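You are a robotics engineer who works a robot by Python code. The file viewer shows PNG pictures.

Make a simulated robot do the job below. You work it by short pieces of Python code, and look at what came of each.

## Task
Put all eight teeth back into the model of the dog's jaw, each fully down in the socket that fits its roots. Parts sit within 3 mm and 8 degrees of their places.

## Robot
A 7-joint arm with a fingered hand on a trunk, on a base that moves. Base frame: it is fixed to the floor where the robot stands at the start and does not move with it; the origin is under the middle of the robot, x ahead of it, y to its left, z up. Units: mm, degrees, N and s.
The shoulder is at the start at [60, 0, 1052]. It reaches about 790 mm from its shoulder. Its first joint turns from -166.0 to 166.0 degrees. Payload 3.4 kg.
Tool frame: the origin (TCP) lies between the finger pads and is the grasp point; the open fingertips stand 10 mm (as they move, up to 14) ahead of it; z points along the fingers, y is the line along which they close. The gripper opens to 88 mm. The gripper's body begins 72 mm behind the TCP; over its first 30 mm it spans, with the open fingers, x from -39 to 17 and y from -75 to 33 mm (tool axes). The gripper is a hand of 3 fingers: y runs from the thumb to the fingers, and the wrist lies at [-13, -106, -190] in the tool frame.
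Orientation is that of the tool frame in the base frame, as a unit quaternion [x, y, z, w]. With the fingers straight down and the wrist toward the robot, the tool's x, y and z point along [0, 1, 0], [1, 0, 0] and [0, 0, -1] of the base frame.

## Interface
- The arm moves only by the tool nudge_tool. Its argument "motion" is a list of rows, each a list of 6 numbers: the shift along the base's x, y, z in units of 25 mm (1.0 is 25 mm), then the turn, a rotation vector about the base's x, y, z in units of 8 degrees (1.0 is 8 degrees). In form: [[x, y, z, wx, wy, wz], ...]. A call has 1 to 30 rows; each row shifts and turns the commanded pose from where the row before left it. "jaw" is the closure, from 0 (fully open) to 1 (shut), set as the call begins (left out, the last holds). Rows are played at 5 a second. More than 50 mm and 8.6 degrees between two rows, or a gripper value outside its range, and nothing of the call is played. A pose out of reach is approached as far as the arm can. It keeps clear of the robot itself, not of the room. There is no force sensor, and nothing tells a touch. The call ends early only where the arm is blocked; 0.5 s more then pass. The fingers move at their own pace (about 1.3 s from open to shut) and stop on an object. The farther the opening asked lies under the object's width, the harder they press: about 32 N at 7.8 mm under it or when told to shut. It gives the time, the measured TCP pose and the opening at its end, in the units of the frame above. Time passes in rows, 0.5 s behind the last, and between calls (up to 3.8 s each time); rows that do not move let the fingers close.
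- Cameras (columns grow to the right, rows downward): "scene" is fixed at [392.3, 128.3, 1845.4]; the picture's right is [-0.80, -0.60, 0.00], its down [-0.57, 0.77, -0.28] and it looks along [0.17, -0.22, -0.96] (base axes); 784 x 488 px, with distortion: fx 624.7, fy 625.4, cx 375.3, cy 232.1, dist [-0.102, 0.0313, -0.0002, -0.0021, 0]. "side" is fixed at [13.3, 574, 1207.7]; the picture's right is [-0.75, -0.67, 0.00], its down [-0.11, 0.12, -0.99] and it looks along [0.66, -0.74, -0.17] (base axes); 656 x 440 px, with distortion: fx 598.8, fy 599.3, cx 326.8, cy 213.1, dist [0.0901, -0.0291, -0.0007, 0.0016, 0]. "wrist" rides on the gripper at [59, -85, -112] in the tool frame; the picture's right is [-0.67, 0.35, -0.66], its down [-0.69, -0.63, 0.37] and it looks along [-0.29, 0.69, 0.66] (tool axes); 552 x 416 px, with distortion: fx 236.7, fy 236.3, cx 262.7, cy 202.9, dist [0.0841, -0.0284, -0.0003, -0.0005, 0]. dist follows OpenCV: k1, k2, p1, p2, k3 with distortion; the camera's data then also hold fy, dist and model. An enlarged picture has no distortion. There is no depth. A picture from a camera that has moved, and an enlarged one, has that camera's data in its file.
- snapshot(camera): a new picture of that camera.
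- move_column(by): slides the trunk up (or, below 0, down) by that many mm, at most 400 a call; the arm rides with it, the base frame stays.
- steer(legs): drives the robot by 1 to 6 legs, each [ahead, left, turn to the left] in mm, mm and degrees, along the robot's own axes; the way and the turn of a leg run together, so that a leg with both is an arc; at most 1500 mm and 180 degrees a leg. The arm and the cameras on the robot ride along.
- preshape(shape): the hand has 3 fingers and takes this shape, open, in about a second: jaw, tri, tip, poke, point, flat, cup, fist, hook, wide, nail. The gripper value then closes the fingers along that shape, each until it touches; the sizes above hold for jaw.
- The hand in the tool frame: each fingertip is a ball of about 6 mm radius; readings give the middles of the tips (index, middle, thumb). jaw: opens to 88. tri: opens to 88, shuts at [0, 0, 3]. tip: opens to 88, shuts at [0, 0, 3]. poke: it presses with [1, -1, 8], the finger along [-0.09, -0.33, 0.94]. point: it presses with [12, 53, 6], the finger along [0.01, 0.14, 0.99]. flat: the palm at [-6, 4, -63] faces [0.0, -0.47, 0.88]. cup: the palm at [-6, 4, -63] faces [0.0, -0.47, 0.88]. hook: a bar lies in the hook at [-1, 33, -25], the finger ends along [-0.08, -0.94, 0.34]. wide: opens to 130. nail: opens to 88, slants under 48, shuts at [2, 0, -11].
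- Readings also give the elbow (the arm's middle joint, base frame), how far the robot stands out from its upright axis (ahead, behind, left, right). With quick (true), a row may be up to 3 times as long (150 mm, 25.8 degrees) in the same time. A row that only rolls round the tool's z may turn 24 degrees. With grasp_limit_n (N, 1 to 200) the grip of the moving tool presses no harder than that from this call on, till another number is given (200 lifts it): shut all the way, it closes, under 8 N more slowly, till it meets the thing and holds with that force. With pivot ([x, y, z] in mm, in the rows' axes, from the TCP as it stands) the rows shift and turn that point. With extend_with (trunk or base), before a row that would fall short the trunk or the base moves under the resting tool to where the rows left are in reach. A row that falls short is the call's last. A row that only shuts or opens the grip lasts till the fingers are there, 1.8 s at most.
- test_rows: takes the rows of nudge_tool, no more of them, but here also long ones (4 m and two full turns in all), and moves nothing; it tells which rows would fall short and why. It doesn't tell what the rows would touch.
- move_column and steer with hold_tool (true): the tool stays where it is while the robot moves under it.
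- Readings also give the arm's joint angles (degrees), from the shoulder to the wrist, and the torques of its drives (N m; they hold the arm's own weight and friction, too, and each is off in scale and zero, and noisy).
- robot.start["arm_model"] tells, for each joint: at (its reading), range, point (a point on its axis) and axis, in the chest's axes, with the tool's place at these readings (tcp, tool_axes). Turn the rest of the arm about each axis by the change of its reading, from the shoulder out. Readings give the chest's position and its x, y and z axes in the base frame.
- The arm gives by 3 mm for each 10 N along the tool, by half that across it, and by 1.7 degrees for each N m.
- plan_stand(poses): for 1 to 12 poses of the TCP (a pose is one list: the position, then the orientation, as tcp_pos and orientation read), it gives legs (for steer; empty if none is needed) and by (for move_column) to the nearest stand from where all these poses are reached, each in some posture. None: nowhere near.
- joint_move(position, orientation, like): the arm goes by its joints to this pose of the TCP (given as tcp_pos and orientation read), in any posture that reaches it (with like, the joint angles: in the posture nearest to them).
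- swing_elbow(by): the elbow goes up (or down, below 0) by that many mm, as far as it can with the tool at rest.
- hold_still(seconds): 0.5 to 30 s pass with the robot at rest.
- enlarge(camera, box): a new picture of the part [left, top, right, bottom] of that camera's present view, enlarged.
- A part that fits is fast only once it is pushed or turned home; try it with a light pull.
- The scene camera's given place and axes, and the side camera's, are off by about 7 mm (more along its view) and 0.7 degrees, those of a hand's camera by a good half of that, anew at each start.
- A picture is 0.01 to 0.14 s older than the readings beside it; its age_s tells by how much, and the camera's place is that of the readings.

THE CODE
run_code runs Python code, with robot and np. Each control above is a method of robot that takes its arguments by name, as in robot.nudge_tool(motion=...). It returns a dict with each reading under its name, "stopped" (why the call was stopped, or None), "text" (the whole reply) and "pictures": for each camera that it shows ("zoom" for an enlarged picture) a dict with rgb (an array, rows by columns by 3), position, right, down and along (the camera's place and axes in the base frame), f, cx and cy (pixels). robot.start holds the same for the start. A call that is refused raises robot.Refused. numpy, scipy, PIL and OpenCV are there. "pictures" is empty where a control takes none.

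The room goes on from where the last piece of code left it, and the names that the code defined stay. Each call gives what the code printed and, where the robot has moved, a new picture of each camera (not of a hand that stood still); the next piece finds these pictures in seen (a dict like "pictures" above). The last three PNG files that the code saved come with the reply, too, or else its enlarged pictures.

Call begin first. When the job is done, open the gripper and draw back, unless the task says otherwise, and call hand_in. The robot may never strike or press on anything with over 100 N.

Request:
begin()

```text
The code runs in /workdir/runs/start0.
clock: 0.0
tcp_pos: [300.7, -236.6, 1147.0]
orientation: [0.707, 0.707, 0.0, 0.0]
grip_width: 87.4
shape: jaw
fingertips: [[5.0, 49.5, 1.8], [-9.3, 50.6, 2.9], [-0.6, -49.9, 1.0]]
joint angles: [44.9, -14.3, -13.7, 105.7, 29.6, 70.0, -64.5]
joint torques: [0.17, -3.71, -0.08, -5.05, 0.44, -0.12, 0.04]
elbow: [32.4, 16.1, 1312.2]
trunk travel left (down, up): [-525.0, 65.0]
robot x, y, heading: [-0.9, -0.0, -0.1]
stands out: [364.0, 245.0, 238.0, 295.0]
chest position: [-0.8, -0.1, 1051.0]
chest axes: [[1.0, 0.0, 0.0008], [0.0, 1.0, -0.0003], [-0.0008, 0.0003, 1.0]]
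at 0 s; pictures: scene, wrist, side
```

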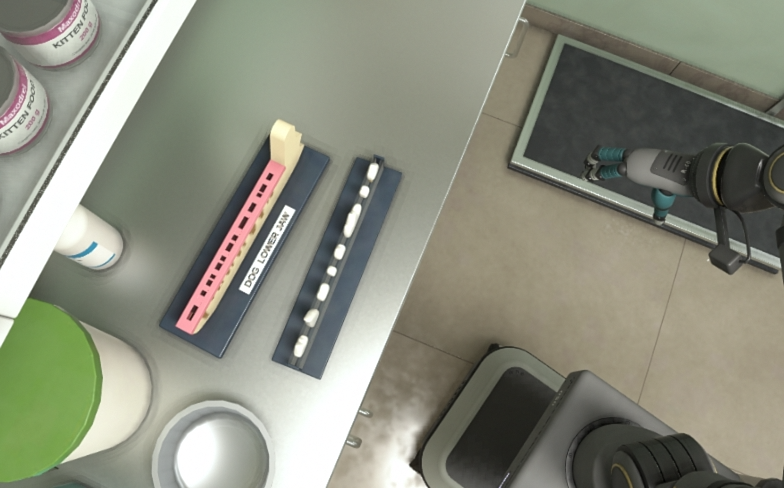

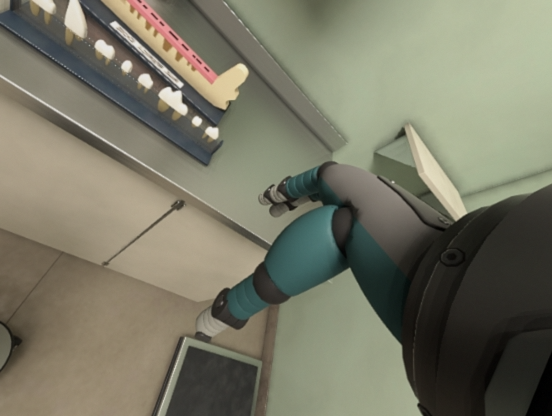

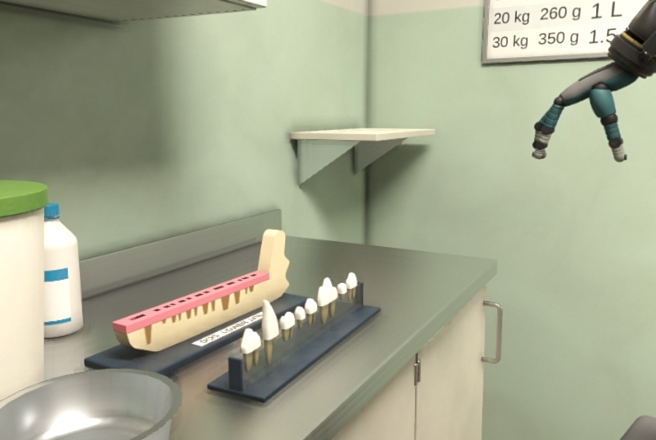

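```python
import numpy as np, cv2
from PIL import Image
print(robot.start.keys())
print(robot.start['arm_model'])
for k,v in robot.start['pictures'].items():
    print(k,{a:(b if a!='rgb' else b.shape) for a,b in v.items()})
r=robot.enlarge(camera='side',box=[90,220,300,380]); z1=r['pictures']['zoom']
print({a:(b if a!='rgb' else b.shape) for a,b in z1.items()})
r=robot.enlarge(camera='side',box=[200,260,390,400]); z2=r['pictures']['zoom']
r=robot.enlarge(camera='scene',box=[150,110,420,390]); z3=r['pictures']['zoom']
print(r['text'])
```

```text
dict_keys(['stopped', 'text', 'clock', 'tcp_pos', 'orientation', 'grip_width', 'shape', 'fingertips', 'joint angles', 'joint torques', 'elbow', 'trunk travel left (down, up)', 'robot x, y, heading', 'stands out', 'chest position', 'chest axes', 'pictures', 'arm_model'])
{'at': [44.92, -14.29, -13.66, 105.65, 29.58, 69.97, -64.53], 'range': [[-164.0, 164.0], [-84.0, 118.0], [-147.0, 147.0], [2.0, 147.0], [-164.0, 164.0], [-115.0, 115.0], [-172.0, 172.0]], 'point': [[60.7, -0.2, -153.2], [60.8, -0.3, 0.3], [47.2, 13.3, 76.0], [32.6, 16.5, 260.9], [84.1, -69.7, 292.0], [195.7, -248.9, 285.4], [237.8, -248.9, 229.4]], 'axis': [[-0.0008, 0.0003, -1.0], [0.7061, 0.7081, -0.0003], [-0.174, 0.174, 0.9692], [0.8482, 0.5265, 0.0578], [0.5287, -0.8483, -0.0311], [0.7215, 0.4298, 0.5428], [0.6011, 0.0001, -0.7991]], 'slides': [False, False, False, False, False, False, False], 'tcp': [301.5, -236.2, 95.5], 'tool_axes': [[0.0002, 1.0, 0.0003], [1.0, -0.0002, -0.0008], [-0.0008, 0.0003, -1.0]]}
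scene {'position': array([ 392.3,  128.3, 1845.4]), 'right': array([-0.8027, -0.5963,  0.    ]), 'down': array([-0.5725,  0.7706, -0.2802]), 'along': array([ 0.1671, -0.2249, -0.96  ]), 'f': 624.7, 'cx': 375.3, 'cy': 232.1, 'fy': 625.4, 'dist': array([-0.102 ,  0.0313, -0.0002, -0.0021,  0.    ]), 'model': 'radial', 'age_s': 0.03, 'rgb': (488, 784, 3)}
wrist {'position': array([ 214.7, -176.3, 1259.9]), 'right': array([ 0.3486, -0.6709,  0.6545]), 'down': array([-0.6296, -0.685 , -0.3668]), 'along': array([ 0.6944, -0.2842, -0.6611]), 'f': 236.7, 'cx': 262.7, 'cy': 202.9, 'fy': 236.3, 'dist': array([ 0.0841, -0.0284, -0.0003, -0.0005,  0.    ]), 'model': 'radial', 'age_s': 0.02, 'rgb': (416, 552, 3)}
side {'position': array([  13.3,  574. , 1207.7]), 'right': array([-0.7457, -0.6663,  0.    ]), 'down': array([-0.1112,  0.1244, -0.986 ]), 'along': array([ 0.6569, -0.7352, -0.1669]), 'f': 598.8, 'cx': 326.8, 'cy': 213.1, 'fy': 599.3, 'dist': array([ 0.0901, -0.0291, -0.0007,  0.0016,  0.    ]), 'model': 'radial', 'age_s': 0.028, 'rgb': (440, 656, 3)}
{'position': array([  13.3,  574. , 1207.7]), 'right': array([-0.7457, -0.6663,  0.    ]), 'down': array([-0.1112,  0.1244, -0.986 ]), 'along': array([ 0.6569, -0.7352, -0.1669]), 'f': 1673.0, 'cx': 692.2, 'cy': -19.4, 'age_s': 0.028, 'rgb': (444, 656, 3)}
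1.72 times; it has an f, cx and cy of its own
at 0 s; pictures: 002_zoom.png, 003_zoom.png, 004_zoom.png
```

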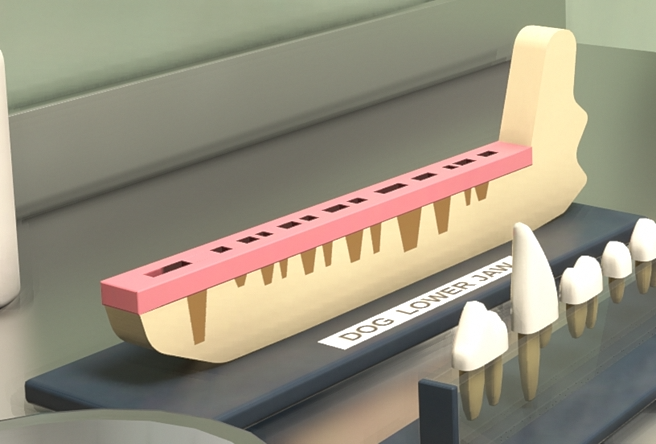

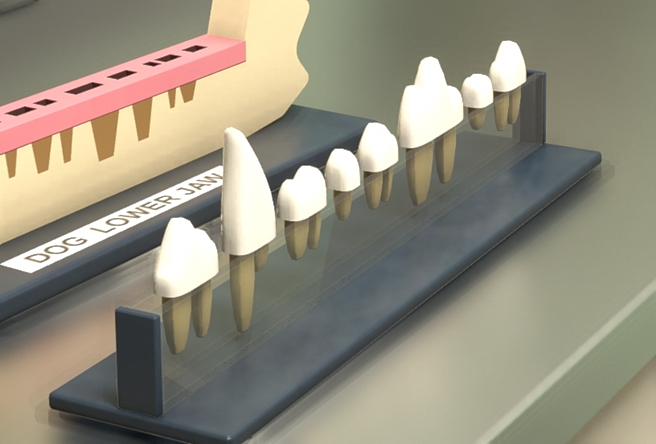

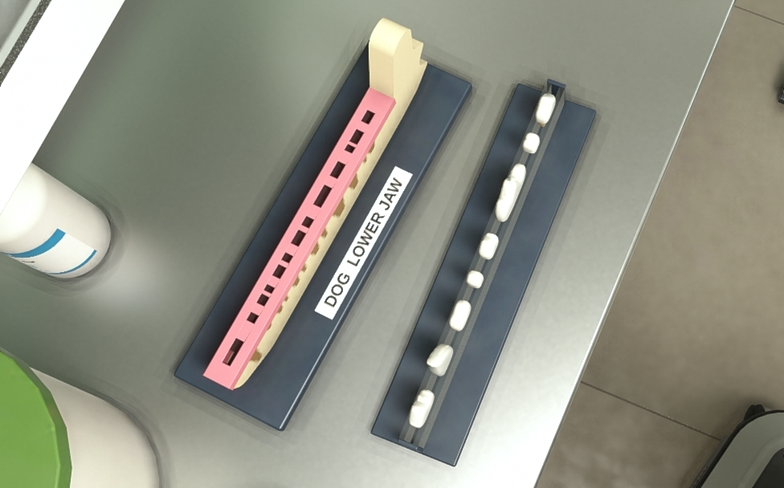

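```python
import pickle, os
def zoom(cam,box):
    return robot.enlarge(camera=cam,box=box)['pictures']['zoom']
def save(p,name,scale=1):
    a=p['rgb'] if isinstance(p,dict) else p
    im=Image.fromarray(np.ascontiguousarray(a))
    if scale!=1: im=im.resize((int(im.width*scale),int(im.height*scale)),Image.BICUBIC)
    im.save(name)
S={}
S['j1']=zoom('scene',[150,262,280,343])
S['j2']=zoom('scene',[175,205,305,286])
S['j3']=zoom('scene',[200,145,330,226])
for k in S: print(k,S[k]['f'],S[k]['cx'],S[k]['cy'],S[k]['rgb'].shape)
```

```text
j1 3682.1 1346.3 -175.4 (488, 784, 3)
j2 3717.2 1202.6 163.4 (488, 784, 3)
j3 3727.4 1054.4 524.2 (488, 784, 3)
at 0 s; pictures: 005_zoom.png, 006_zoom.png, 007_zoom.png
```

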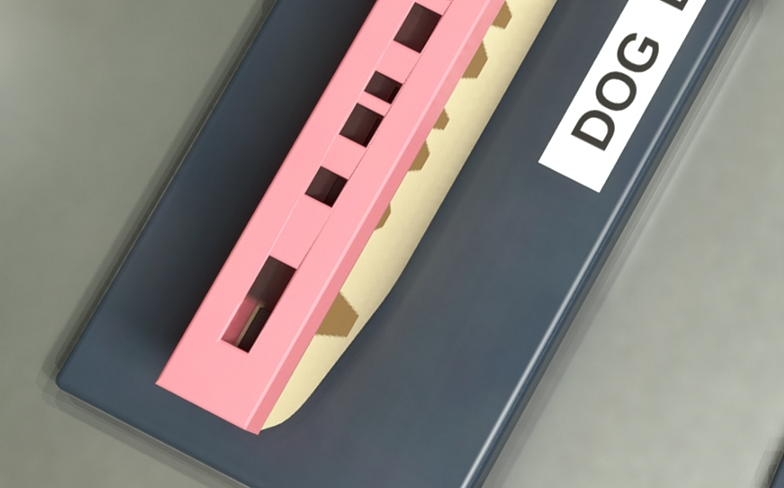

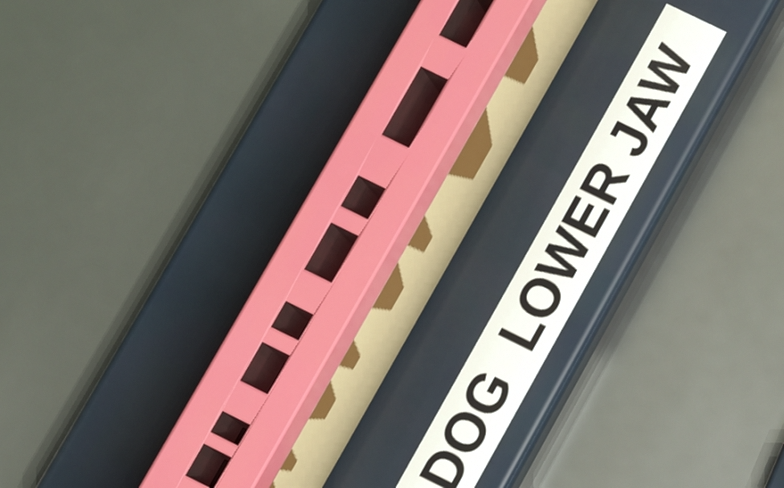

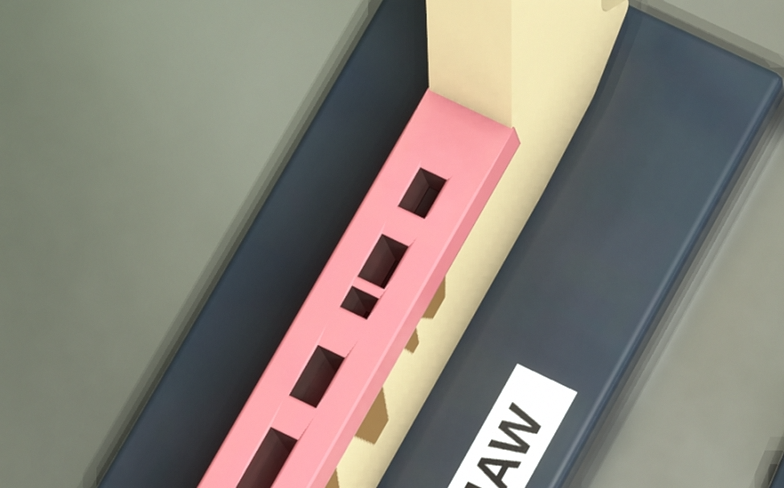

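```python
S['t1']=zoom('side',[215,295,325,369])
S['t2']=zoom('side',[265,268,375,342])
S['t3']=zoom('side',[190,255,300,329])
```

```text
at 0 s; pictures: 008_zoom.png, 009_zoom.png, 010_zoom.png
```

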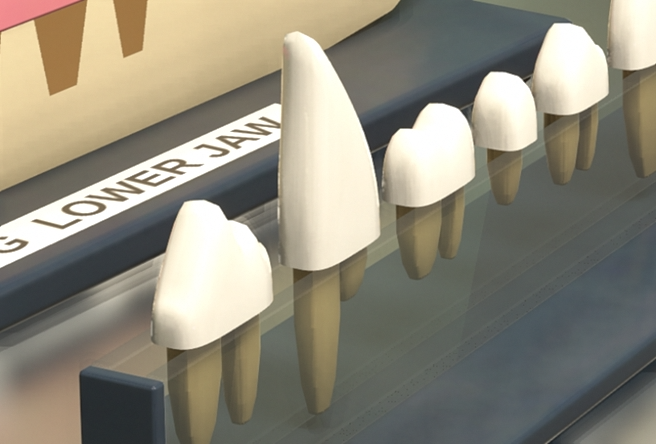

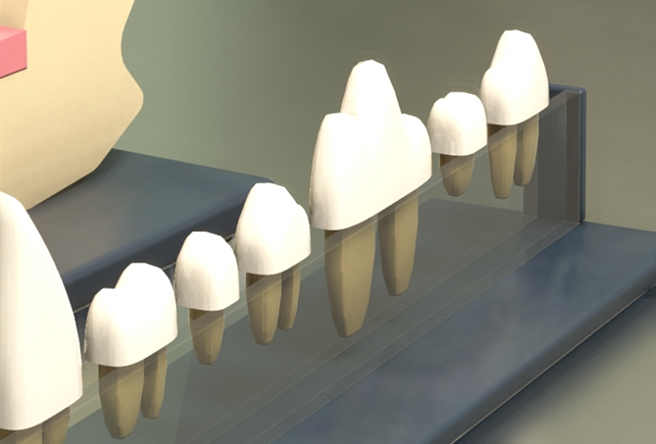

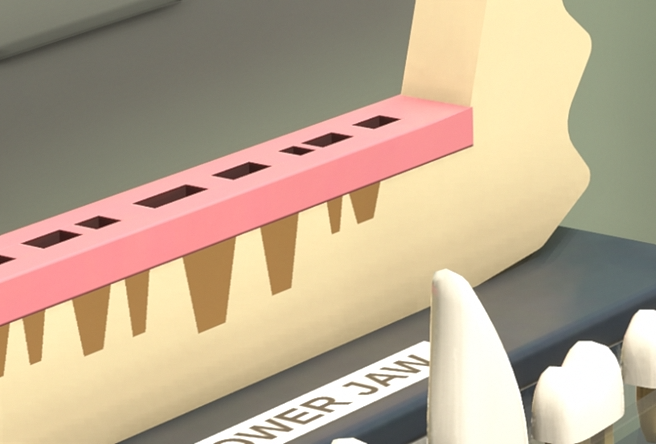

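```python
S['r1']=zoom('scene',[245,295,375,376])
S['r2']=zoom('scene',[270,222,400,303])
S['r3']=zoom('scene',[295,148,425,229])
```

```text
at 0 s; pictures: 011_zoom.png, 012_zoom.png, 013_zoom.png
```

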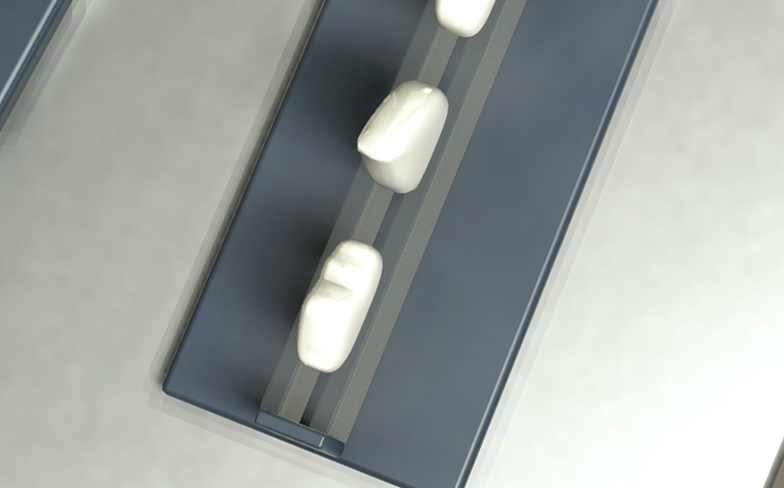

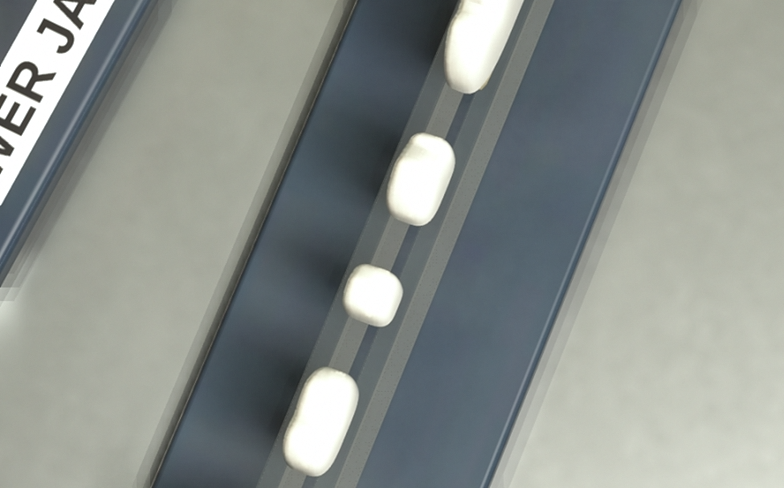

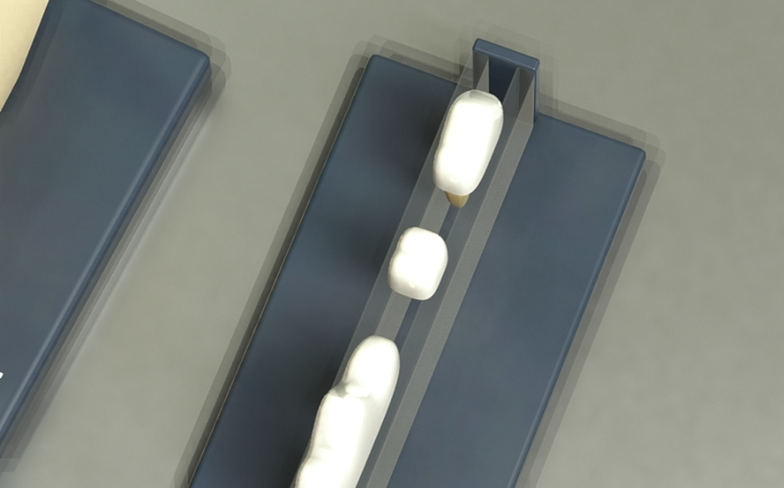

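```python
from scipy.spatial.transform import Rotation as Rot
from scipy.optimize import least_squares
def camR(p):
    R=np.array([p['right'],p['down'],p['along']],float)
    U,_,Vt=np.linalg.svd(R); return U@Vt   # rows: axes in base
def Kof(p): return np.array([[p['f'],0,p['cx']],[0,p.get('fy',p['f']),p['cy']],[0,0,1.]])
def norm_pt(p,u,v):
    if 'dist' in p:
        return cv2.undistortPoints(np.array([[[u,v]]],float),Kof(p),np.array(p['dist'],float))[0,0]
    return np.array([(u-p['cx'])/p['f'],(v-p['cy'])/p['f']])
def ray(p,u,v):
    n=norm_pt(p,u,v); d=camR(p).T@np.array([n[0],n[1],1.]); return np.array(p['position'],float),d/np.linalg.norm(d)
def proj(p,P):
    P=np.atleast_2d(np.array(P,float)); c=(P-p['position'])@camR(p).T
    if 'dist' in p:
        return cv2.projectPoints(c,np.zeros(3),np.zeros(3),Kof(p),np.array(p['dist'],float))[0][:,0]
    return c[:,:2]/c[:,2:]*p['f']+[p['cx'],p['cy']]
def tri(*obs):
    A=np.zeros((3,3));b=np.zeros(3);rs=[ray(*o) for o in obs]
    for o,d in rs:
        M=np.eye(3)-np.outer(d,d);A+=M;b+=M@o
    X=np.linalg.solve(A,b)
    return X,[float(np.linalg.norm(np.cross(X-o,d))) for o,d in rs]
def onz(p,u,v,z):
    o,d=ray(p,u,v); return o+d*(z-o[2])/d[2]
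np.set_printoptions(precision=2,suppress=True,linewidth=160)
print(tri((S['j1'],156,383),(z1,101,281)))
print(tri((S['j1'],248,429),(z1,137,291)))
print(tri((S['j3'],430,89),(S['t3'],401,95)))
print(tri((S['j3'],514,127),(S['t3'],472,107)))
print('rack post',tri((S['r3'],538,60),(S['t2'],585,89)),tri((S['r1'],322,447),(S['t1'],155,386)))
print('canine tip',tri((S['r1'],366,150),(S['t1'],295,33)))
P0=robot.start['pictures']
print('counter corner', tri((P0['scene'],322,377),(P0['side'],265,403)))
print('shelf', ray(P0['scene'],100,170), ray(P0['side'],265,8))
```

```text
(array([699.52, 206.93, 944.29]), [2.950756929874327, 2.9507569298743204])
(array([674.54, 202.52, 944.32]), [3.6829227257847545, 3.682922725784845])
(array([751.82, -79.61, 943.55]), [1.6783491316680406, 1.6783491316679184])
(array([727.58, -84.35, 943.53]), [1.741647055608257, 1.7416470556082586])
rack post (array([ 615.63, -193.86,  924.58]), [1.4663397044368558, 1.466339704436851]) (array([521.09, 148.62, 925.39]), [3.7780128601772756, 3.778012860177222])
canine tip (array([547.85,  87.65, 976.1 ]), [2.969273450403109, 2.969273450403123])
counter corner (array([492.24, 137.15, 878.25]), [4.702128445205973, 4.702128445206113])
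shelf (array([ 392.3,  128.3, 1845.4]), array([ 0.53, -0.03, -0.85])) (array([  13.3,  574. , 1207.7]), array([ 0.73, -0.67,  0.16]))
at 0 s; pictures: none, as the robot has not moved
```

```python
sc=P0['scene'];sd=P0['side']
for uv in [(524,5),(460,175),(400,315),(330,485)]: print('edge',onz(sc,*uv,872))
print('bottle base',onz(sc,100,245,872),'bottle cap', ray(sd,51,208))
print('bowl',onz(sc,212,460,930), onz(sc,212,400,930))
print('green lid', [onz(sc,100,380,z) for z in (1050,1100,1150)], [onz(sd,46,190,z) for z in (1050,1100,1130,1150)])
for z in (1300,1350,1400,1450): print(z,'shelf edge',onz(sc,190,5,z),onz(sc,15,315,z),'side',onz(sd,265,8,z))
print('ramus top',tri((z3,383,20),(z1,530,27)))
print('floor base',onz(sc,497,345,0),onz(sc,497,345,250),onz(sc,410,467,250))
print(robot.start['text'])
```

```text
edge [ 601.34 -616.79  872.  ]
edge [ 507.2  -264.11  872.  ]
edge [450.09 -14.4  872.  ]
edge [383.74 251.23 872.  ]
bottle base [911.04 187.26 872.  ] bottle cap (array([  13.3,  574. , 1207.7]), array([ 0.91, -0.4 , -0.14]))
bowl [536.8  317.57 930.  ] [589.94 254.18 930.  ]
green lid [array([ 694.17,  306.45, 1050.  ]), array([ 675.2 ,  295.25, 1100.  ]), array([ 656.22,  284.05, 1150.  ])] [array([1236.2,   48.1, 1050. ]), array([ 848.47,  214.84, 1100.  ]), array([ 615.83,  314.89, 1130.  ]), array([ 460.74,  381.58, 1150.  ])]
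1300 shelf edge [ 788.48  -82.07 1300.  ] [ 701.5   256.76 1300.  ] side [ 439.83  181.58 1300.  ]
1350 shelf edge [ 752.16  -62.78 1350.  ] [ 673.15  244.98 1350.  ] side [ 670.89  -31.   1350.  ]
1400 shelf edge [ 715.84  -43.5  1400.  ] [ 644.8  233.2 1400. ] side [ 901.95 -243.57 1400.  ]
1450 shelf edge [ 679.52  -24.21 1450.  ] [ 616.46  221.43 1450.  ] side [1133.01 -456.15 1450.  ]
ramus top (array([ 759.38, -117.72, 1006.92]), [4.596745925476068, 4.5967459254757514])
floor base [ 219.11 -240.19    0.  ] [ 242.57 -190.27  250.  ] [247.68 180.79 250.  ]
clock: 0.0
tcp_pos: [300.7, -236.6, 1147.0]
orientation: [0.707, 0.707, 0.0, 0.0]
grip_width: 87.4
shape: jaw
fingertips: [[5.0, 49.5, 1.8], [-9.3, 50.6, 2.9], [-0.6, -49.9, 1.0]]
joint angles: [44.9, -14.3, -13.7, 105.7, 29.6, 70.0, -64.5]
joint torques: [0.17, -3.71, -0.08, -5.05, 0.44, -0.12, 0.04]
elbow: [32.4, 16.1, 1312.2]
trunk travel left (down, up): [-525.0, 65.0]
robot x, y, heading: [-0.9, -0.0, -0.1]
stands out: [364.0, 245.0, 238.0, 295.0]
chest position: [-0.8, -0.1, 1051.0]
chest axes: [[1.0, 0.0, 0.0008], [0.0, 1.0, -0.0003], [-0.0008, 0.0003, 1.0]]
at 0 s; pictures: none, as the robot has not moved
```

```python
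R0=np.array([[0,1,0],[1,0,0],[0,0,-1.]]).T
def Ryaw(psi,tilt=0,roll=0):
    # tilt: about tool y (pinch axis); roll: about tool x
    return Rot.from_euler('z',psi,degrees=True).as_matrix()@R0@Rot.from_euler('y',tilt,degrees=True).as_matrix()@Rot.from_euler('x',roll,degrees=True).as_matrix()
def q(R): return Rot.from_matrix(R).as_quat().tolist()
def pose(p,R): return list(map(float,p))+q(R)
norm_poses=[pose([530,120,935],Ryaw(15.5)),pose([608,-170,935],Ryaw(15.5)),pose([692,185,955],Ryaw(10.4)),pose([735,-60,955],Ryaw(10.4)),pose([692,185,1030],Ryaw(10.4)),pose([735,-60,1030],Ryaw(10.4))]
print(robot.plan_stand(poses=norm_poses)['text'])
rev=[pose([552,45,935],Ryaw(195.5)),pose([608,-170,935],Ryaw(195.5)),pose([552,45,1000],Ryaw(195.5)),pose([608,-170,1000],Ryaw(195.5))]
print(robot.plan_stand(poses=rev)['text'])
print(robot.plan_stand(poses=norm_poses+rev)['text'])
```

```text
legs: [[150.0, 0.0, 0.0]]
by: 0.0
legs: [[225.0, -150.0, 0.0], [0.0, 0.0, 15.0]]
by: 0.0
legs: [[225.0, -150.0, 0.0], [0.0, 0.0, 15.0]]
by: 0.0
at 0 s; pictures: scene, wrist, side
```

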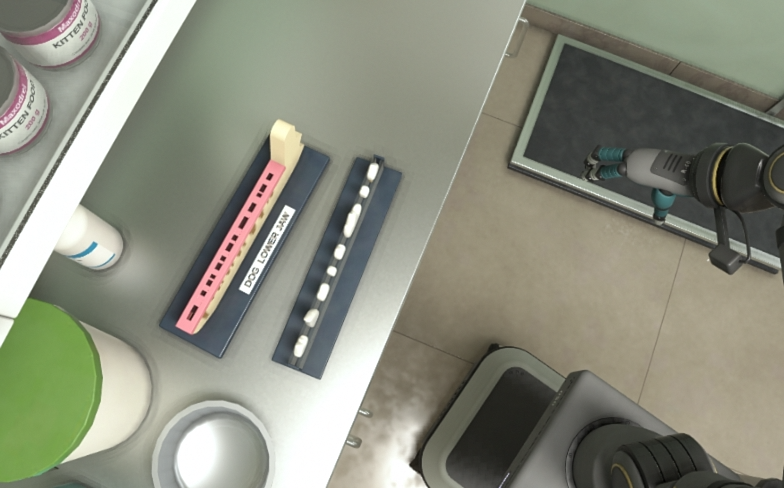

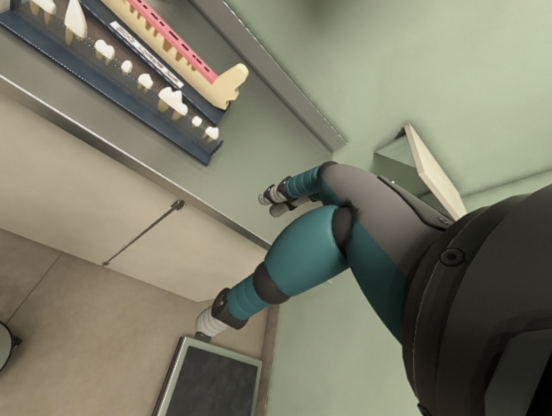

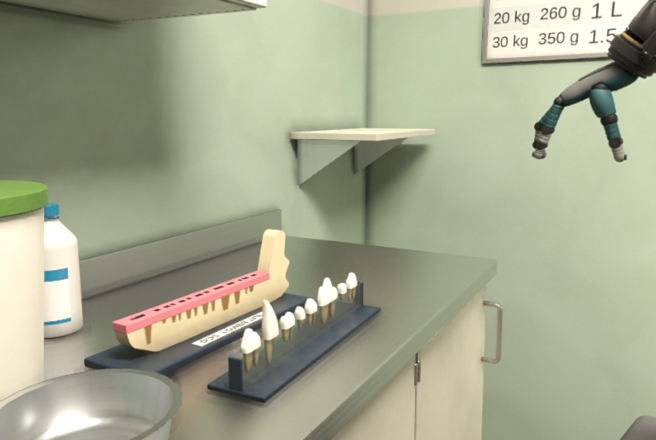

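```python
AM=robot.start['arm_model']
q0=np.array(AM['at']);AX=np.array(AM['axis']);AX/=np.linalg.norm(AX,axis=1)[:,None];PT=np.array(AM['point']);RG=np.array(AM['range'])
T0=np.array(AM['tcp']);TA=np.array(AM['tool_axes']).T
def rod(a,t):
    K=np.array([[0,-a[2],a[1]],[a[2],0,-a[0]],[-a[1],a[0],0]]);return np.eye(3)+np.sin(t)*K+(1-np.cos(t))*K@K
def fk(qd,full=False):
    R=np.eye(3);t=np.zeros(3);pts=[];axs=[]
    for i in range(7):
        pts.append(R@PT[i]+t);axs.append(R@AX[i])
        Ri=rod(AX[i],np.radians(qd[i]-q0[i]));t=t+R@(PT[i]-Ri@PT[i]);R=R@Ri
    if full: return R@T0+t,R@TA,np.array(pts),np.array(axs)
    return R@T0+t,R@TA
def ik(p,R,stand,qi,marg=5,it=80):
    x,y,h,cz=stand;Rb=Rot.from_euler('z',h,degrees=True).as_matrix()
    pl=Rb.T@(np.array(p)-[x,y,cz]);Rl=Rb.T@R
    qq=np.clip(np.array(qi,float),RG[:,0]+marg,RG[:,1]-marg)
    for k in range(it):
        P,Q,pts,axs=fk(qq,True)
        e=np.r_[pl-P,200*Rot.from_matrix(Rl@Q.T).as_rotvec()]
        if np.linalg.norm(e)<0.3: break
        J=np.vstack([np.cross(axs,P-pts).T,200*axs.T])
        act=np.ones(7,bool)
        for _ in range(3):
            Ja=J*act
            dq=np.degrees(Ja.T@np.linalg.solve(Ja@Ja.T+100*np.eye(6),e))
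            bad=((qq>=RG[:,1]-marg)&(dq>0))|((qq<=RG[:,0]+marg)&(dq<0))
            if not bad.any():break
            act&=~bad
        m=np.abs(dq).max()
        if m>15:dq*=15/m
        qq=np.clip(qq+dq,RG[:,0]+marg,RG[:,1]-marg)
    return qq,np.linalg.norm(e),(fk(qq,True)[2]@Rb.T+[x,y,cz])
rng=np.random.default_rng(0)
def reach(p,R,stand,n=12,marg=5):
    out=[]
    for k in range(n):
        qi=q0 if k==0 else rng.uniform(RG[:,0],RG[:,1])*0.8
        qq,e,pts=ik(p,R,stand,qi,marg)
        if e<1: out.append((qq,pts))
    return out
import time;t=time.time()
nn=np.array([np.cos(np.radians(14)),np.sin(np.radians(14))]);tt=np.array([-nn[1],nn[0]])
for dn in (150,):
  for dt in (-400,-300,-200,-100,0):
    for cz in (1051,1110):
        c=dn*nn+dt*tt;st=(c[0],c[1],14,cz)
        res=[len(reach(p,Ryaw(ps),st,6)) for p,ps in [([530,120,935],15.5),([608,-170,935],15.5),([692,185,955],10.4),([735,-60,955],10.4),([552,45,935],195.5),([608,-170,935],195.5),([552,45,990],195.5),([608,-170,990],195.5)]]
        print(dn,dt,cz,c,res)
print(time.time()-t)
```

```text
150 -400 1051 [ 242.31 -351.83] [5, 4, 0, 4, 3, 6, 0, 3]
150 -400 1110 [ 242.31 -351.83] [4, 0, 2, 5, 1, 6, 3, 5]
150 -300 1051 [ 218.12 -254.8 ] [3, 0, 4, 4, 3, 4, 4, 5]
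150 -300 1110 [ 218.12 -254.8 ] [4, 0, 3, 5, 3, 4, 3, 4]
150 -200 1051 [ 193.93 -157.77] [5, 5, 3, 5, 4, 5, 2, 3]
150 -200 1110 [ 193.93 -157.77] [4, 3, 4, 3, 3, 5, 6, 3]
150 -100 1051 [169.74 -60.74] [0, 6, 5, 2, 3, 2, 4, 1]
150 -100 1110 [169.74 -60.74] [0, 4, 5, 4, 5, 3, 4, 2]
150 0 1051 [145.54  36.29] [0, 5, 4, 5, 4, 3, 3, 2]
150 0 1110 [145.54  36.29] [0, 4, 3, 6, 5, 4, 6, 3]
17.860785722732544
at 0 s; pictures: none, as the robot has not moved
```

```python
def best(p,R,stand,qi,marg=5):
    qq,e,pts=ik(p,R,stand,qi,marg);return qq,e,pts
for dn,dt,cz in [(130,-200,1051),(130,-200,1110),(130,-130,1110)]:
    c=dn*nn+dt*tt;st=(c[0],c[1],14,cz);print('stand',st)
    for p in ([552,45,990],[608,-170,990]):
        for sgn in (1,-1):
            qq=q0.copy();qq,e,pts=ik(p,Ryaw(15.5),st,qq);s=qq.copy()
            worst=0
            for a in range(0,181,10):
                qq,e,pts=ik(p,Ryaw(15.5+sgn*a),st,qq);worst=max(worst,e)
            qq,e,pts=ik(np.array(p)-[0,0,55],Ryaw(15.5+sgn*180),st,qq)
            print(p,sgn,round(worst,1),round(e,1),s.round(),qq.round(),'elbow',pts[3].round())
    for p in ([530,120,935],[692,185,955],[735,-60,955]):
        qq,e,pts=ik(p,Ryaw(12),st,q0);print(p,round(e,1),qq.round(),pts[3].round())
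```

```text
stand (np.float64(174.5228235358131), np.float64(-162.6092988272425), 14, 1051)
[552, 45, 990] 1 0.2 0.1 [ 48. -25.  60. 132.  28.  26.  -6.] [   7.   42.   33.   80.   -7.   99. -155.] elbow [ 425. -105. 1226.]
[552, 45, 990] -1 17.7 0.4 [ 48. -25.  60. 132.  28.  26.  -6.] [127. -55. 118.  80.  40. 110. 167.] elbow [ 347.   45. 1189.]
[608, -170, 990] 1 15.2 0.1 [ 33.  -7.   6. 129.  37.  30. -56.] [  50.   53.   60.   81.  -39.  109. -167.] elbow [ 428. -252. 1195.]
[608, -170, 990] -1 0.2 0.1 [ 33.  -7.   6. 129.  37.  30. -56.] [152. -55. 116.  81.  27. 103. 139.] elbow [ 420.  -22. 1187.]
[530, 120, 935] 0.2 [ 65. -35.  91. 128.  36.  22.   8.] [ 167.  -11. 1265.]
[692, 185, 955] 0.0 [  8.  43.  49.  83. -70.  49.  67.] [ 424. -100. 1226.]
[735, -60, 955] 0.0 [ 17.  21.  12. 102.  -4.  21.  -1.] [ 358. -147. 1282.]
stand (np.float64(174.5228235358131), np.float64(-162.6092988272425), 14, 1110)
[552, 45, 990] 1 0.2 0.1 [ 62. -18.  79. 137.  26.  12.  -4.] [  11.   50.   39.   82.  -15.   92. -152.] elbow [ 450. -115. 1256.]
[552, 45, 990] -1 0.2 0.1 [ 62. -18.  79. 137.  26.  12.  -4.] [128. -60. 122.  82.  44. 104. 166.] elbow [ 356.   55. 1224.]
[608, -170, 990] 1 0.3 0.1 [ 29.   0.   2. 134.  54.  21. -75.] [  49.   59.   57.   83.  -42.  102. -166.] elbow [ 441. -256. 1230.]
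[608, -170, 990] -1 0.3 0.0 [ 29.   0.   2. 134.  54.  21. -75.] [  8.  43.  -6.  83.  -5.  90. 167.] elbow [ 435. -129. 1278.]
[530, 120, 935] 0.0 [ 80. -33. 110. 130.  40.  10.   7.] [ 199.    5. 1321.]
[692, 185, 955] 0.1 [  5.  47.  44.  86. -77.  43.  76.] [ 436.  -91. 1268.]
[735, -60, 955] 0.0 [  8.  27.   2. 105.   9.  11. -13.] [ 382. -132. 1326.]
stand (np.float64(157.58829084383635), np.float64(-94.68859798792275), 14, 1110)
[552, 45, 990] 1 0.2 0.0 [ 43.  -9.  47. 141.  27.  10. -20.] [   9.   43.   22.   86.   -8.   90. -166.] elbow [ 416.  -51. 1279.]
[552, 45, 990] -1 0.2 0.0 [ 43.  -9.  47. 141.  27.  10. -20.] [130. -65. 113.  86.  44. 104. 153.] elbow [ 352.  121. 1210.]
[608, -170, 990] 1 20.2 9.0 [ 34.   7.  -4. 125.  55.  29. -85.] [  60.   69.   69.   79.  -58.  110. -167.] elbow [ 413. -234. 1192.]
[608, -170, 990] -1 0.2 0.1 [ 34.   7.  -4. 125.  55.  29. -85.] [  3.  50. -26.  76.   3.  91. 151.] elbow [ 434.  -52. 1256.]
[530, 120, 935] 0.0 [ 90. -20. 111. 139.  29.   1.   2.] [ 223.   24. 1351.]
[692, 185, 955] 0.0 [  1.  36.  23.  94. -59.  27.  65.] [ 387.  -26. 1303.]
[735, -60, 955] 0.1 [ 19.  30.   4. 101.  26.  15. -37.] [ 375.  -93. 1320.]
at 0 s; pictures: none, as the robot has not moved
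```

```python
for uv in [(508,166),(556,36),(784,270),(640,215)]: print('scale',onz(sc,*uv,40),onz(sc,*uv,0))
for z in (150,250,300): print(z,[onz(sc,*uv,z) for uv in [(497,345),(410,467),(563,377),(425,488)]])
print('handle',tri((sc,520,35),(sd,497,330)), onz(sc,357,440,780), onz(sc,365,412,780))
```

```text
scale [ 501.47 -714.99   40.  ] [ 503.89 -733.68    0.  ]
scale [  626.71 -1214.56    40.  ] [  631.9  -1244.31     0.  ]
scale [-382.44 -951.51   40.  ] [-399.6  -975.44    0.  ]
scale [  80.73 -828.15   40.  ] [  73.82 -849.34    0.  ]
150 [array([ 233.19, -210.24,  150.  ]), array([238.61, 184.08, 150.  ]), array([  40.24, -244.72,  150.  ]), array([176.94, 203.3 , 150.  ])]
250 [array([ 242.57, -190.27,  250.  ]), array([247.68, 180.79, 250.  ]), array([  61.01, -222.72,  250.  ]), array([189.64, 198.88, 250.  ])]
300 [array([ 247.26, -180.28,  300.  ]), array([252.21, 179.15, 300.  ]), array([  71.39, -211.72,  300.  ]), array([195.99, 196.66, 300.  ])]
handle (array([ 601.92, -667.85,  713.94]), [0.05355934084213405, 0.0535593408419676]) [390.48 180.56 780.  ] [406.84 136.96 780.  ]
at 0 s; pictures: none, as the robot has not moved
```

```python
def show(r):
    print({k:r[k] for k in ('stopped','clock','tcp_pos','orientation','grip_width','joint angles','elbow','robot x, y, heading','chest position') if k in r})
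r=robot.steer(legs=[[0,0,14],[0,-200,0],[125,0,0]]);show(r)
r=robot.move_column(by=40);print(r['text'])
```

```text
{'stopped': None, 'clock': 3.6, 'tcp_pos': [517.6, -320.4, 1147.5], 'orientation': [0.615, 0.789, 0.0, 0.001], 'grip_width': 87.5, 'joint angles': [44.9, -14.3, -13.7, 105.7, 29.6, 69.9, -64.6], 'elbow': [195.0, -140.4, 1313.2], 'robot x, y, heading': [168.7, -160.8, 13.7], 'chest position': [168.8, -165.1, 1051.4]}
clock: 4.6
tcp_pos: [517.1, -320.2, 1186.9]
orientation: [0.615, 0.789, 0.0, 0.001]
grip_width: 87.5
shape: jaw
fingertips: [[5.0, 49.5, 1.8], [-9.3, 50.6, 2.9], [-0.6, -49.9, 1.0]]
joint angles: [45.0, -14.3, -13.6, 105.8, 29.7, 69.8, -64.7]
joint torques: [0.1, -3.47, -0.37, -5.24, 0.44, -0.04, 0.03]
elbow: [196.6, -142.2, 1353.7]
trunk travel left (down, up): [-565.0, 25.0]
robot x, y, heading: [168.5, -160.8, 13.7]
stands out: [364.0, 272.0, 281.0, 295.0]
chest position: [167.9, -165.0, 1091.8]
chest axes: [[0.9697, 0.2441, 0.0008], [-0.2441, 0.9697, -0.0003], [-0.0008, 0.0001, 1.0]]
at 5 s; pictures: scene, wrist, side
```

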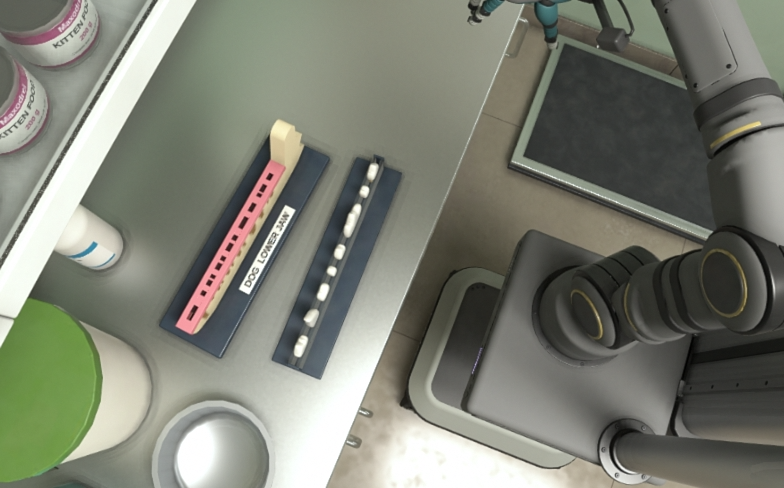

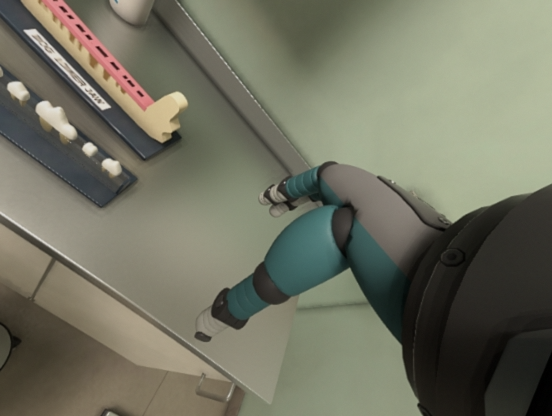

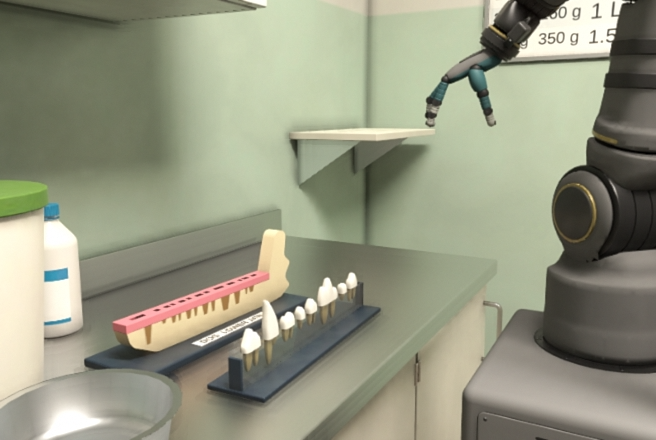

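```python
LAST=r
def meas(r=None):
    r=r or LAST
    return np.array(r['tcp_pos'],float),Rot.from_quat(r['orientation']).as_matrix()
CMD=[np.array(r['tcp_pos'],float),Rot.from_quat(r['orientation']).as_matrix()]
def rows_to(p,R,step=25,ang=7,frm=None):
    p0,R0_=frm or CMD
    d=np.array(p,float)-p0;w=np.degrees(Rot.from_matrix(R@R0_.T).as_rotvec())
    n=int(max(1,np.ceil(np.linalg.norm(d)/step-1e-6),np.ceil(np.linalg.norm(w)/ang-1e-6)))
    return [list(map(float,np.r_[d/n/25,w/n/8]))]*n
def status(r):
    p,R=meas(r);e=np.degrees(Rot.from_matrix(R@CMD[1].T).as_rotvec())
    print('t',r['clock'],'tcp',p,'err',p-CMD[0],'rot',e,'w',r['grip_width'],'q',np.round(r['joint angles']),'chest z',r['chest position'][2],'STOP '+str(r['stopped']) if r['stopped'] else '')
def goto(p=None,R=None,step=25,ang=7,hold=0,quiet=False,**kw):
    global LAST
    p=CMD[0].copy() if p is None else np.array(p,float);R=CMD[1] if R is None else R
    rows=rows_to(p,R,step,ang)+[[0.]*6]*hold
    while rows:
        r=robot.nudge_tool(motion=rows[:30],**kw);rows=rows[30:];LAST=r
        if r['stopped']:
            print(r['text']);CMD[0],CMD[1]=meas(r);raise RuntimeError('stopped')
    CMD[0],CMD[1]=p,R
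    if not quiet: status(r)
    return r
print(robot.test_rows(motion=rows_to([560,-130,1040],Ryaw(14)))['text'])
r=goto([560,-130,1040],Ryaw(14));print(r['text'])
```

```text
every row is in reach
fingertips at the last pose, as now bent (base frame): [[608.0, -114.0, 1038.0], [612.0, -127.0, 1037.0], [513.0, -143.0, 1039.0]]
t 7.9 tcp [ 562.  -130.3 1039.6] err [ 2.  -0.3 -0.4] rot [-0.07 -0.09  0.13] w 87.5 q [ 33. -20.  12. 138.  33.  30. -44.] chest z 1091.3 
clock: 7.9
tcp_pos: [562.0, -130.3, 1039.6]
orientation: [0.615, 0.789, 0.0, 0.001]
grip_width: 87.5
shape: jaw
fingertips: [[5.0, 49.5, 1.8], [-9.3, 50.6, 2.9], [-0.6, -49.9, 1.0]]
joint angles: [32.7, -19.6, 12.3, 137.7, 33.2, 29.9, -44.2]
joint torques: [0.32, -2.39, -0.53, -5.22, 0.15, -0.24, 0.08]
elbow: [175.5, -126.1, 1345.7]
joints allow a turn about the tool's z of: [210.0, -200.0]
trunk travel left (down, up): [-565.0, 25.0]
robot x, y, heading: [168.6, -160.8, 13.7]
stands out: [453.0, 272.0, 281.0, 273.0]
chest position: [167.9, -164.7, 1091.3]
chest axes: [[0.9697, 0.2442, 0.0007], [-0.2442, 0.9697, -0.0005], [-0.0008, 0.0003, 1.0]]
at 8 s; pictures: scene, wrist, side
```

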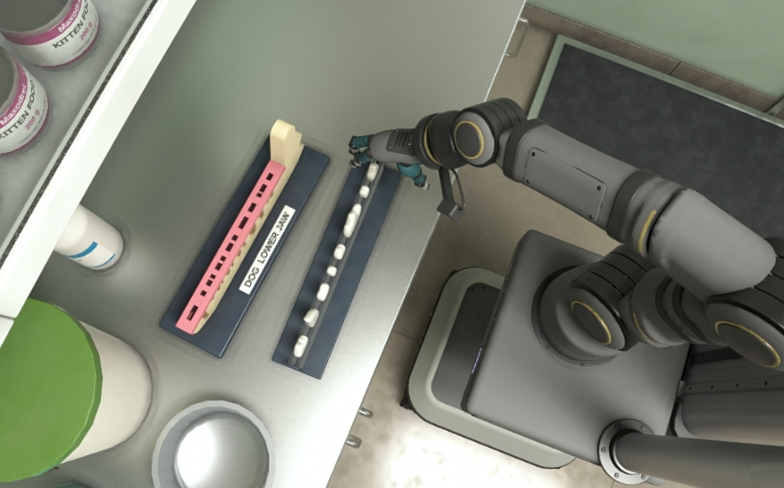

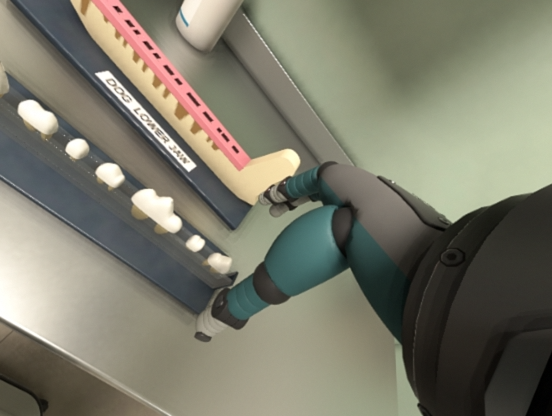

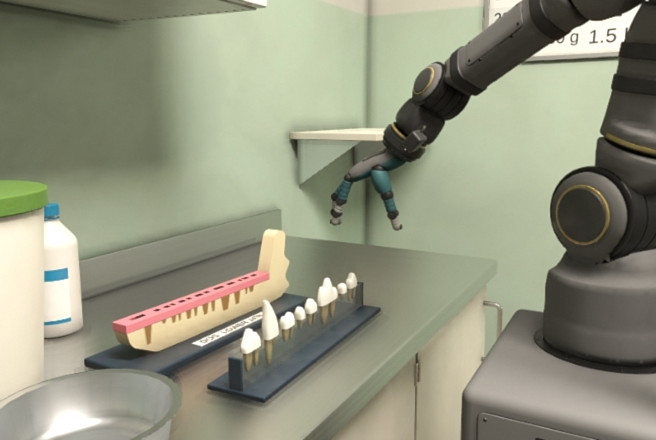

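```python
from scipy import ndimage as ndi
def pinkness(rgb):
    a=rgb.astype(float);return a[...,0]
def find_holes(p,zt=944.0,minarea=60):
    a=p['rgb'].astype(float)
    pink=(a[...,0]>170)&(a[...,0]-a[...,1]>40)&(a[...,2]>a[...,1]-15)
    lab,n=ndi.label(~pink);out=[]
    for i in range(1,n+1):
        m=lab==i
        if m.sum()<minarea or m.sum()>20000 or m[0].any() or m[-1].any() or m[:,0].any() or m[:,-1].any(): continue
        c=max(cv2.findContours(m.astype(np.uint8),cv2.RETR_EXTERNAL,cv2.CHAIN_APPROX_NONE)[0],key=len)[:,0]
        out.append(np.array([onz(p,u,v,zt) for u,v in c]))
    return out
Oj=np.array([687,204.7,944.]);psj=np.radians(10.4)
ej=np.array([np.sin(psj),-np.cos(psj),0]);nj=np.array([np.cos(psj),np.sin(psj),0])
for k in ('j1','j2','j3'):
    for P in find_holes(S[k]):
        s=(P-Oj)@ej;t=(P-Oj)@nj
        print(k,np.round([s.min(),s.max(),t.min(),t.max()],1),'len',round(np.ptp(s),1),'w',round(np.ptp(t),1))
```

```text
j1 [102.  112.9  -5.7   2.3] len 10.8 w 8.0
j1 [87.6 93.3 -5.7  2.3] len 5.7 w 7.9
j1 [75.3 84.2 -5.7  2.2] len 8.9 w 8.0
j1 [58.5 66.3 -5.7  2.2] len 7.8 w 8.0
j1 [18.4 41.5 -5.8  2.2] len 23.0 w 8.0
j2 [173.  193.3  -5.5   2.6] len 20.3 w 8.1
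j2 [152.1 161.1  -5.6   2.5] len 9.0 w 8.1
j2 [133.8 147.4  -5.6   2.5] len 13.6 w 8.1
j2 [117.3 124.7  -5.6   2.4] len 7.4 w 8.1
j2 [102.1 113.   -5.7   2.4] len 10.9 w 8.1
j2 [87.5 93.4 -5.6  2.4] len 5.9 w 8.0
j3 [259.9 271.9  -5.3   2.7] len 12.1 w 8.0
j3 [238.4 251.5  -5.3   2.7] len 13.1 w 8.0
j3 [229.2 235.7  -5.3   2.6] len 6.4 w 8.0
j3 [202.7 217.8  -5.4   2.6] len 15.1 w 8.0
at 8 s; pictures: none, as the robot has not moved
```

```python
HS=np.array([[18.4,41.5],[58.5,66.3],[75.3,84.2],[87.55,93.35],[102.05,112.95],[117.3,124.7],[133.8,147.4],[152.1,161.1],[173,193.3],[202.7,217.8],[229.2,235.7],[238.4,251.5],[259.9,271.9]])
Oj=Oj+nj*-1.9
def hc(i): return Oj+ej*HS[i].mean()
WH={'wrist':(552,416),'scene':(784,488),'side':(656,440)}
def zoom_at(cam,P,fac,pic=None):
    pic=pic or robot.snapshot(camera=cam)['pictures'][cam]
    W,H=WH[cam];u,v=proj(pic,P)[0];w,h=W/fac,H/fac
    l=int(round(np.clip(u-w/2,0,W-w)));t=int(round(np.clip(v-h/2,0,H-h)))
    return zoom(cam,[l,t,min(W,l+int(round(w))),min(H,t+int(round(h)))])
VIEWS=[]
def collect():
    pic=robot.snapshot(camera='wrist')['pictures']['wrist'];zs=[]
    for i in (0,3,6,9,11):
        u,v=proj(pic,hc(i))[0];c=camR(pic)@(hc(i)-pic['position'])
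        if c[2]>50 and 15<u<537 and 15<v<400 and c[2]/np.linalg.norm(c)>0.55: zs.append(zoom_at('wrist',hc(i),4,pic))
    VIEWS.append(dict(pose=meas(),pic=pic,zs=zs,cmd=(CMD[0].copy(),CMD[1].copy())));print(len(zs),'zooms')
collect()
for p,ps in [([650,-90,1050],14),([640,0,1020],10),([620,90,1020],10)]:
    goto(p,Ryaw(ps),hold=2);collect()
```

```text
4 zooms
t 9.8 tcp [ 652.2  -91.3 1049.3] err [ 2.2 -1.3 -0.7] rot [-0.07 -0.09  0.13] w 87.5 q [ 34.   0.  24. 117.  14.  27. -21.] chest z 1091.3 
4 zooms
t 11.1 tcp [ 642.8    0.2 1020.6] err [2.8 0.2 0.6] rot [-0.05 -0.41 -0.02] w 87.5 q [ 21.   5.  29. 118. -24.  22.  31.] chest z 1091.3 
5 zooms
t 12.5 tcp [ 621.9   88.4 1021. ] err [ 1.9 -1.6  1. ] rot [ 0.25 -0.06 -0.02] w 87.5 q [  6.  10.  30. 112. -42.  31.  57.] chest z 1091.1 
5 zooms
at 13 s; pictures: scene, wrist, side, 046_zoom.png, 047_zoom.png, 048_zoom.png
```

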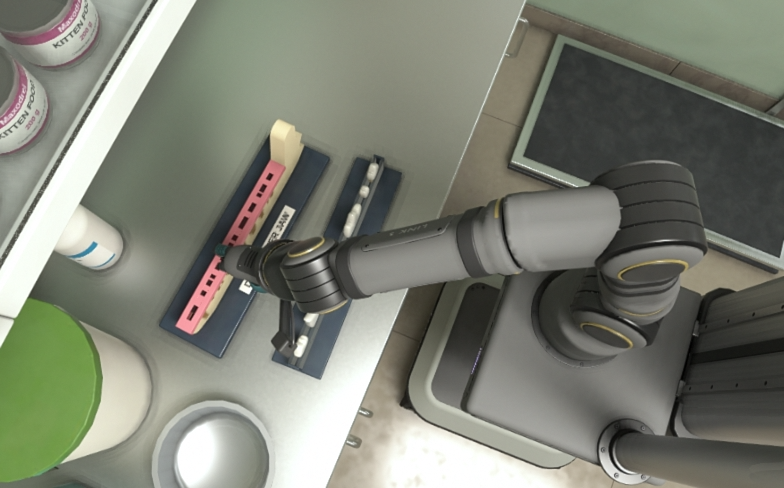

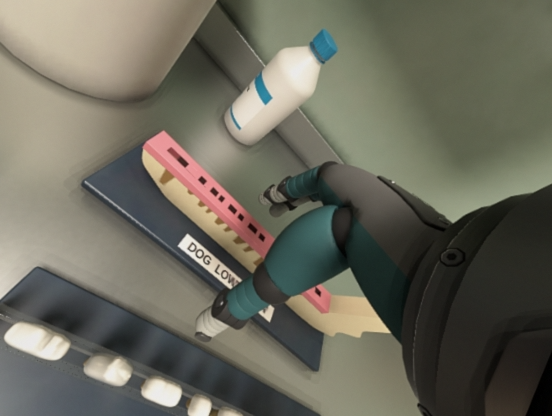

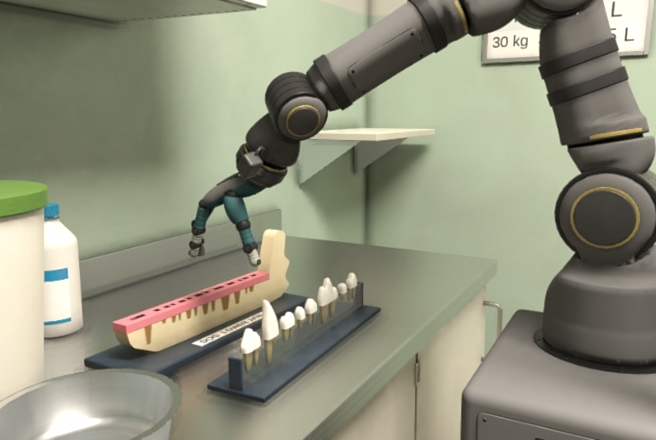

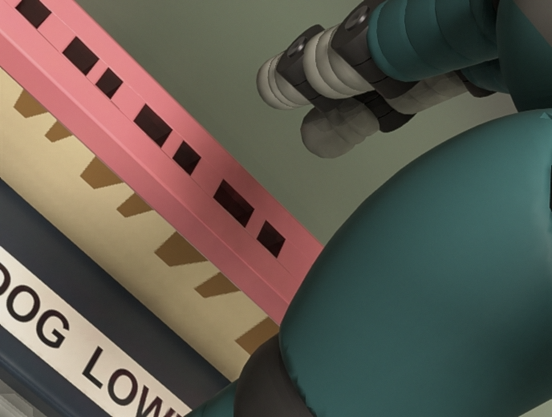

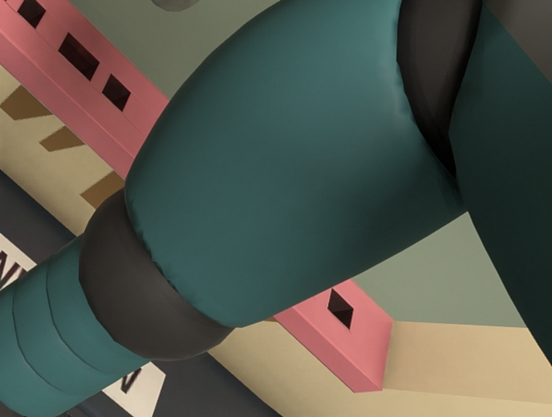

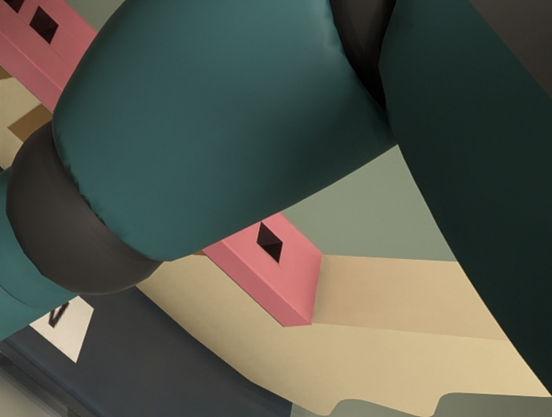

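```python
for p,ps in [([690,110,1000],10),([700,30,1000],10),([700,0,1050],45),([690,20,1050],75),([640,20,1040],-25),([560,40,1050],10)]:
    goto(p,Ryaw(ps),hold=2);collect()
```

```text
t 13.9 tcp [ 693.9  108.9 1000. ] err [ 3.9 -1.1  0. ] rot [ 0.07  0.09 -0.18] w 87.5 q [  6.  28.  30.  94. -50.  34.  57.] chest z 1091.3 
5 zooms
t 15.1 tcp [702.5  29.1 999.5] err [ 2.5 -0.9 -0.5] rot [ 0.25 -0.06 -0.18] w 87.5 q [ 19.  22.  31. 103. -42.  26.  44.] chest z 1091.3 
5 zooms
t 16.6 tcp [ 701.7   -1.7 1050.1] err [ 1.7 -1.7  0.1] rot [ 0.    0.   -0.03] w 87.5 q [ 56.  35.  68.  95. -22.  38. -20.] chest z 1091.4 
5 zooms
t 18.1 tcp [ 691.9   19.3 1049.3] err [ 1.9 -0.7 -0.7] rot [-0.03 -0.23  0.18] w 87.5 q [ 52.  51.  75.  82. -22.  56. -48.] chest z 1091.4 
5 zooms
t 21.6 tcp [ 642.7   19.8 1039.7] err [ 2.7 -0.2 -0.3] rot [ 0.44 -0.26 -0.16] w 87.5 q [ 16.  13.  38. 107. -51.  54.  88.] chest z 1091.4 
4 zooms
t 23.2 tcp [ 562.1   40.2 1050.7] err [2.1 0.2 0.7] rot [ 0.1  -0.24 -0.02] w 87.5 q [ 15. -12.  32. 128. -15.  28.  34.] chest z 1091.4 
5 zooms
at 23 s; pictures: scene, wrist, side, 088_zoom.png, 089_zoom.png, 090_zoom.png
```

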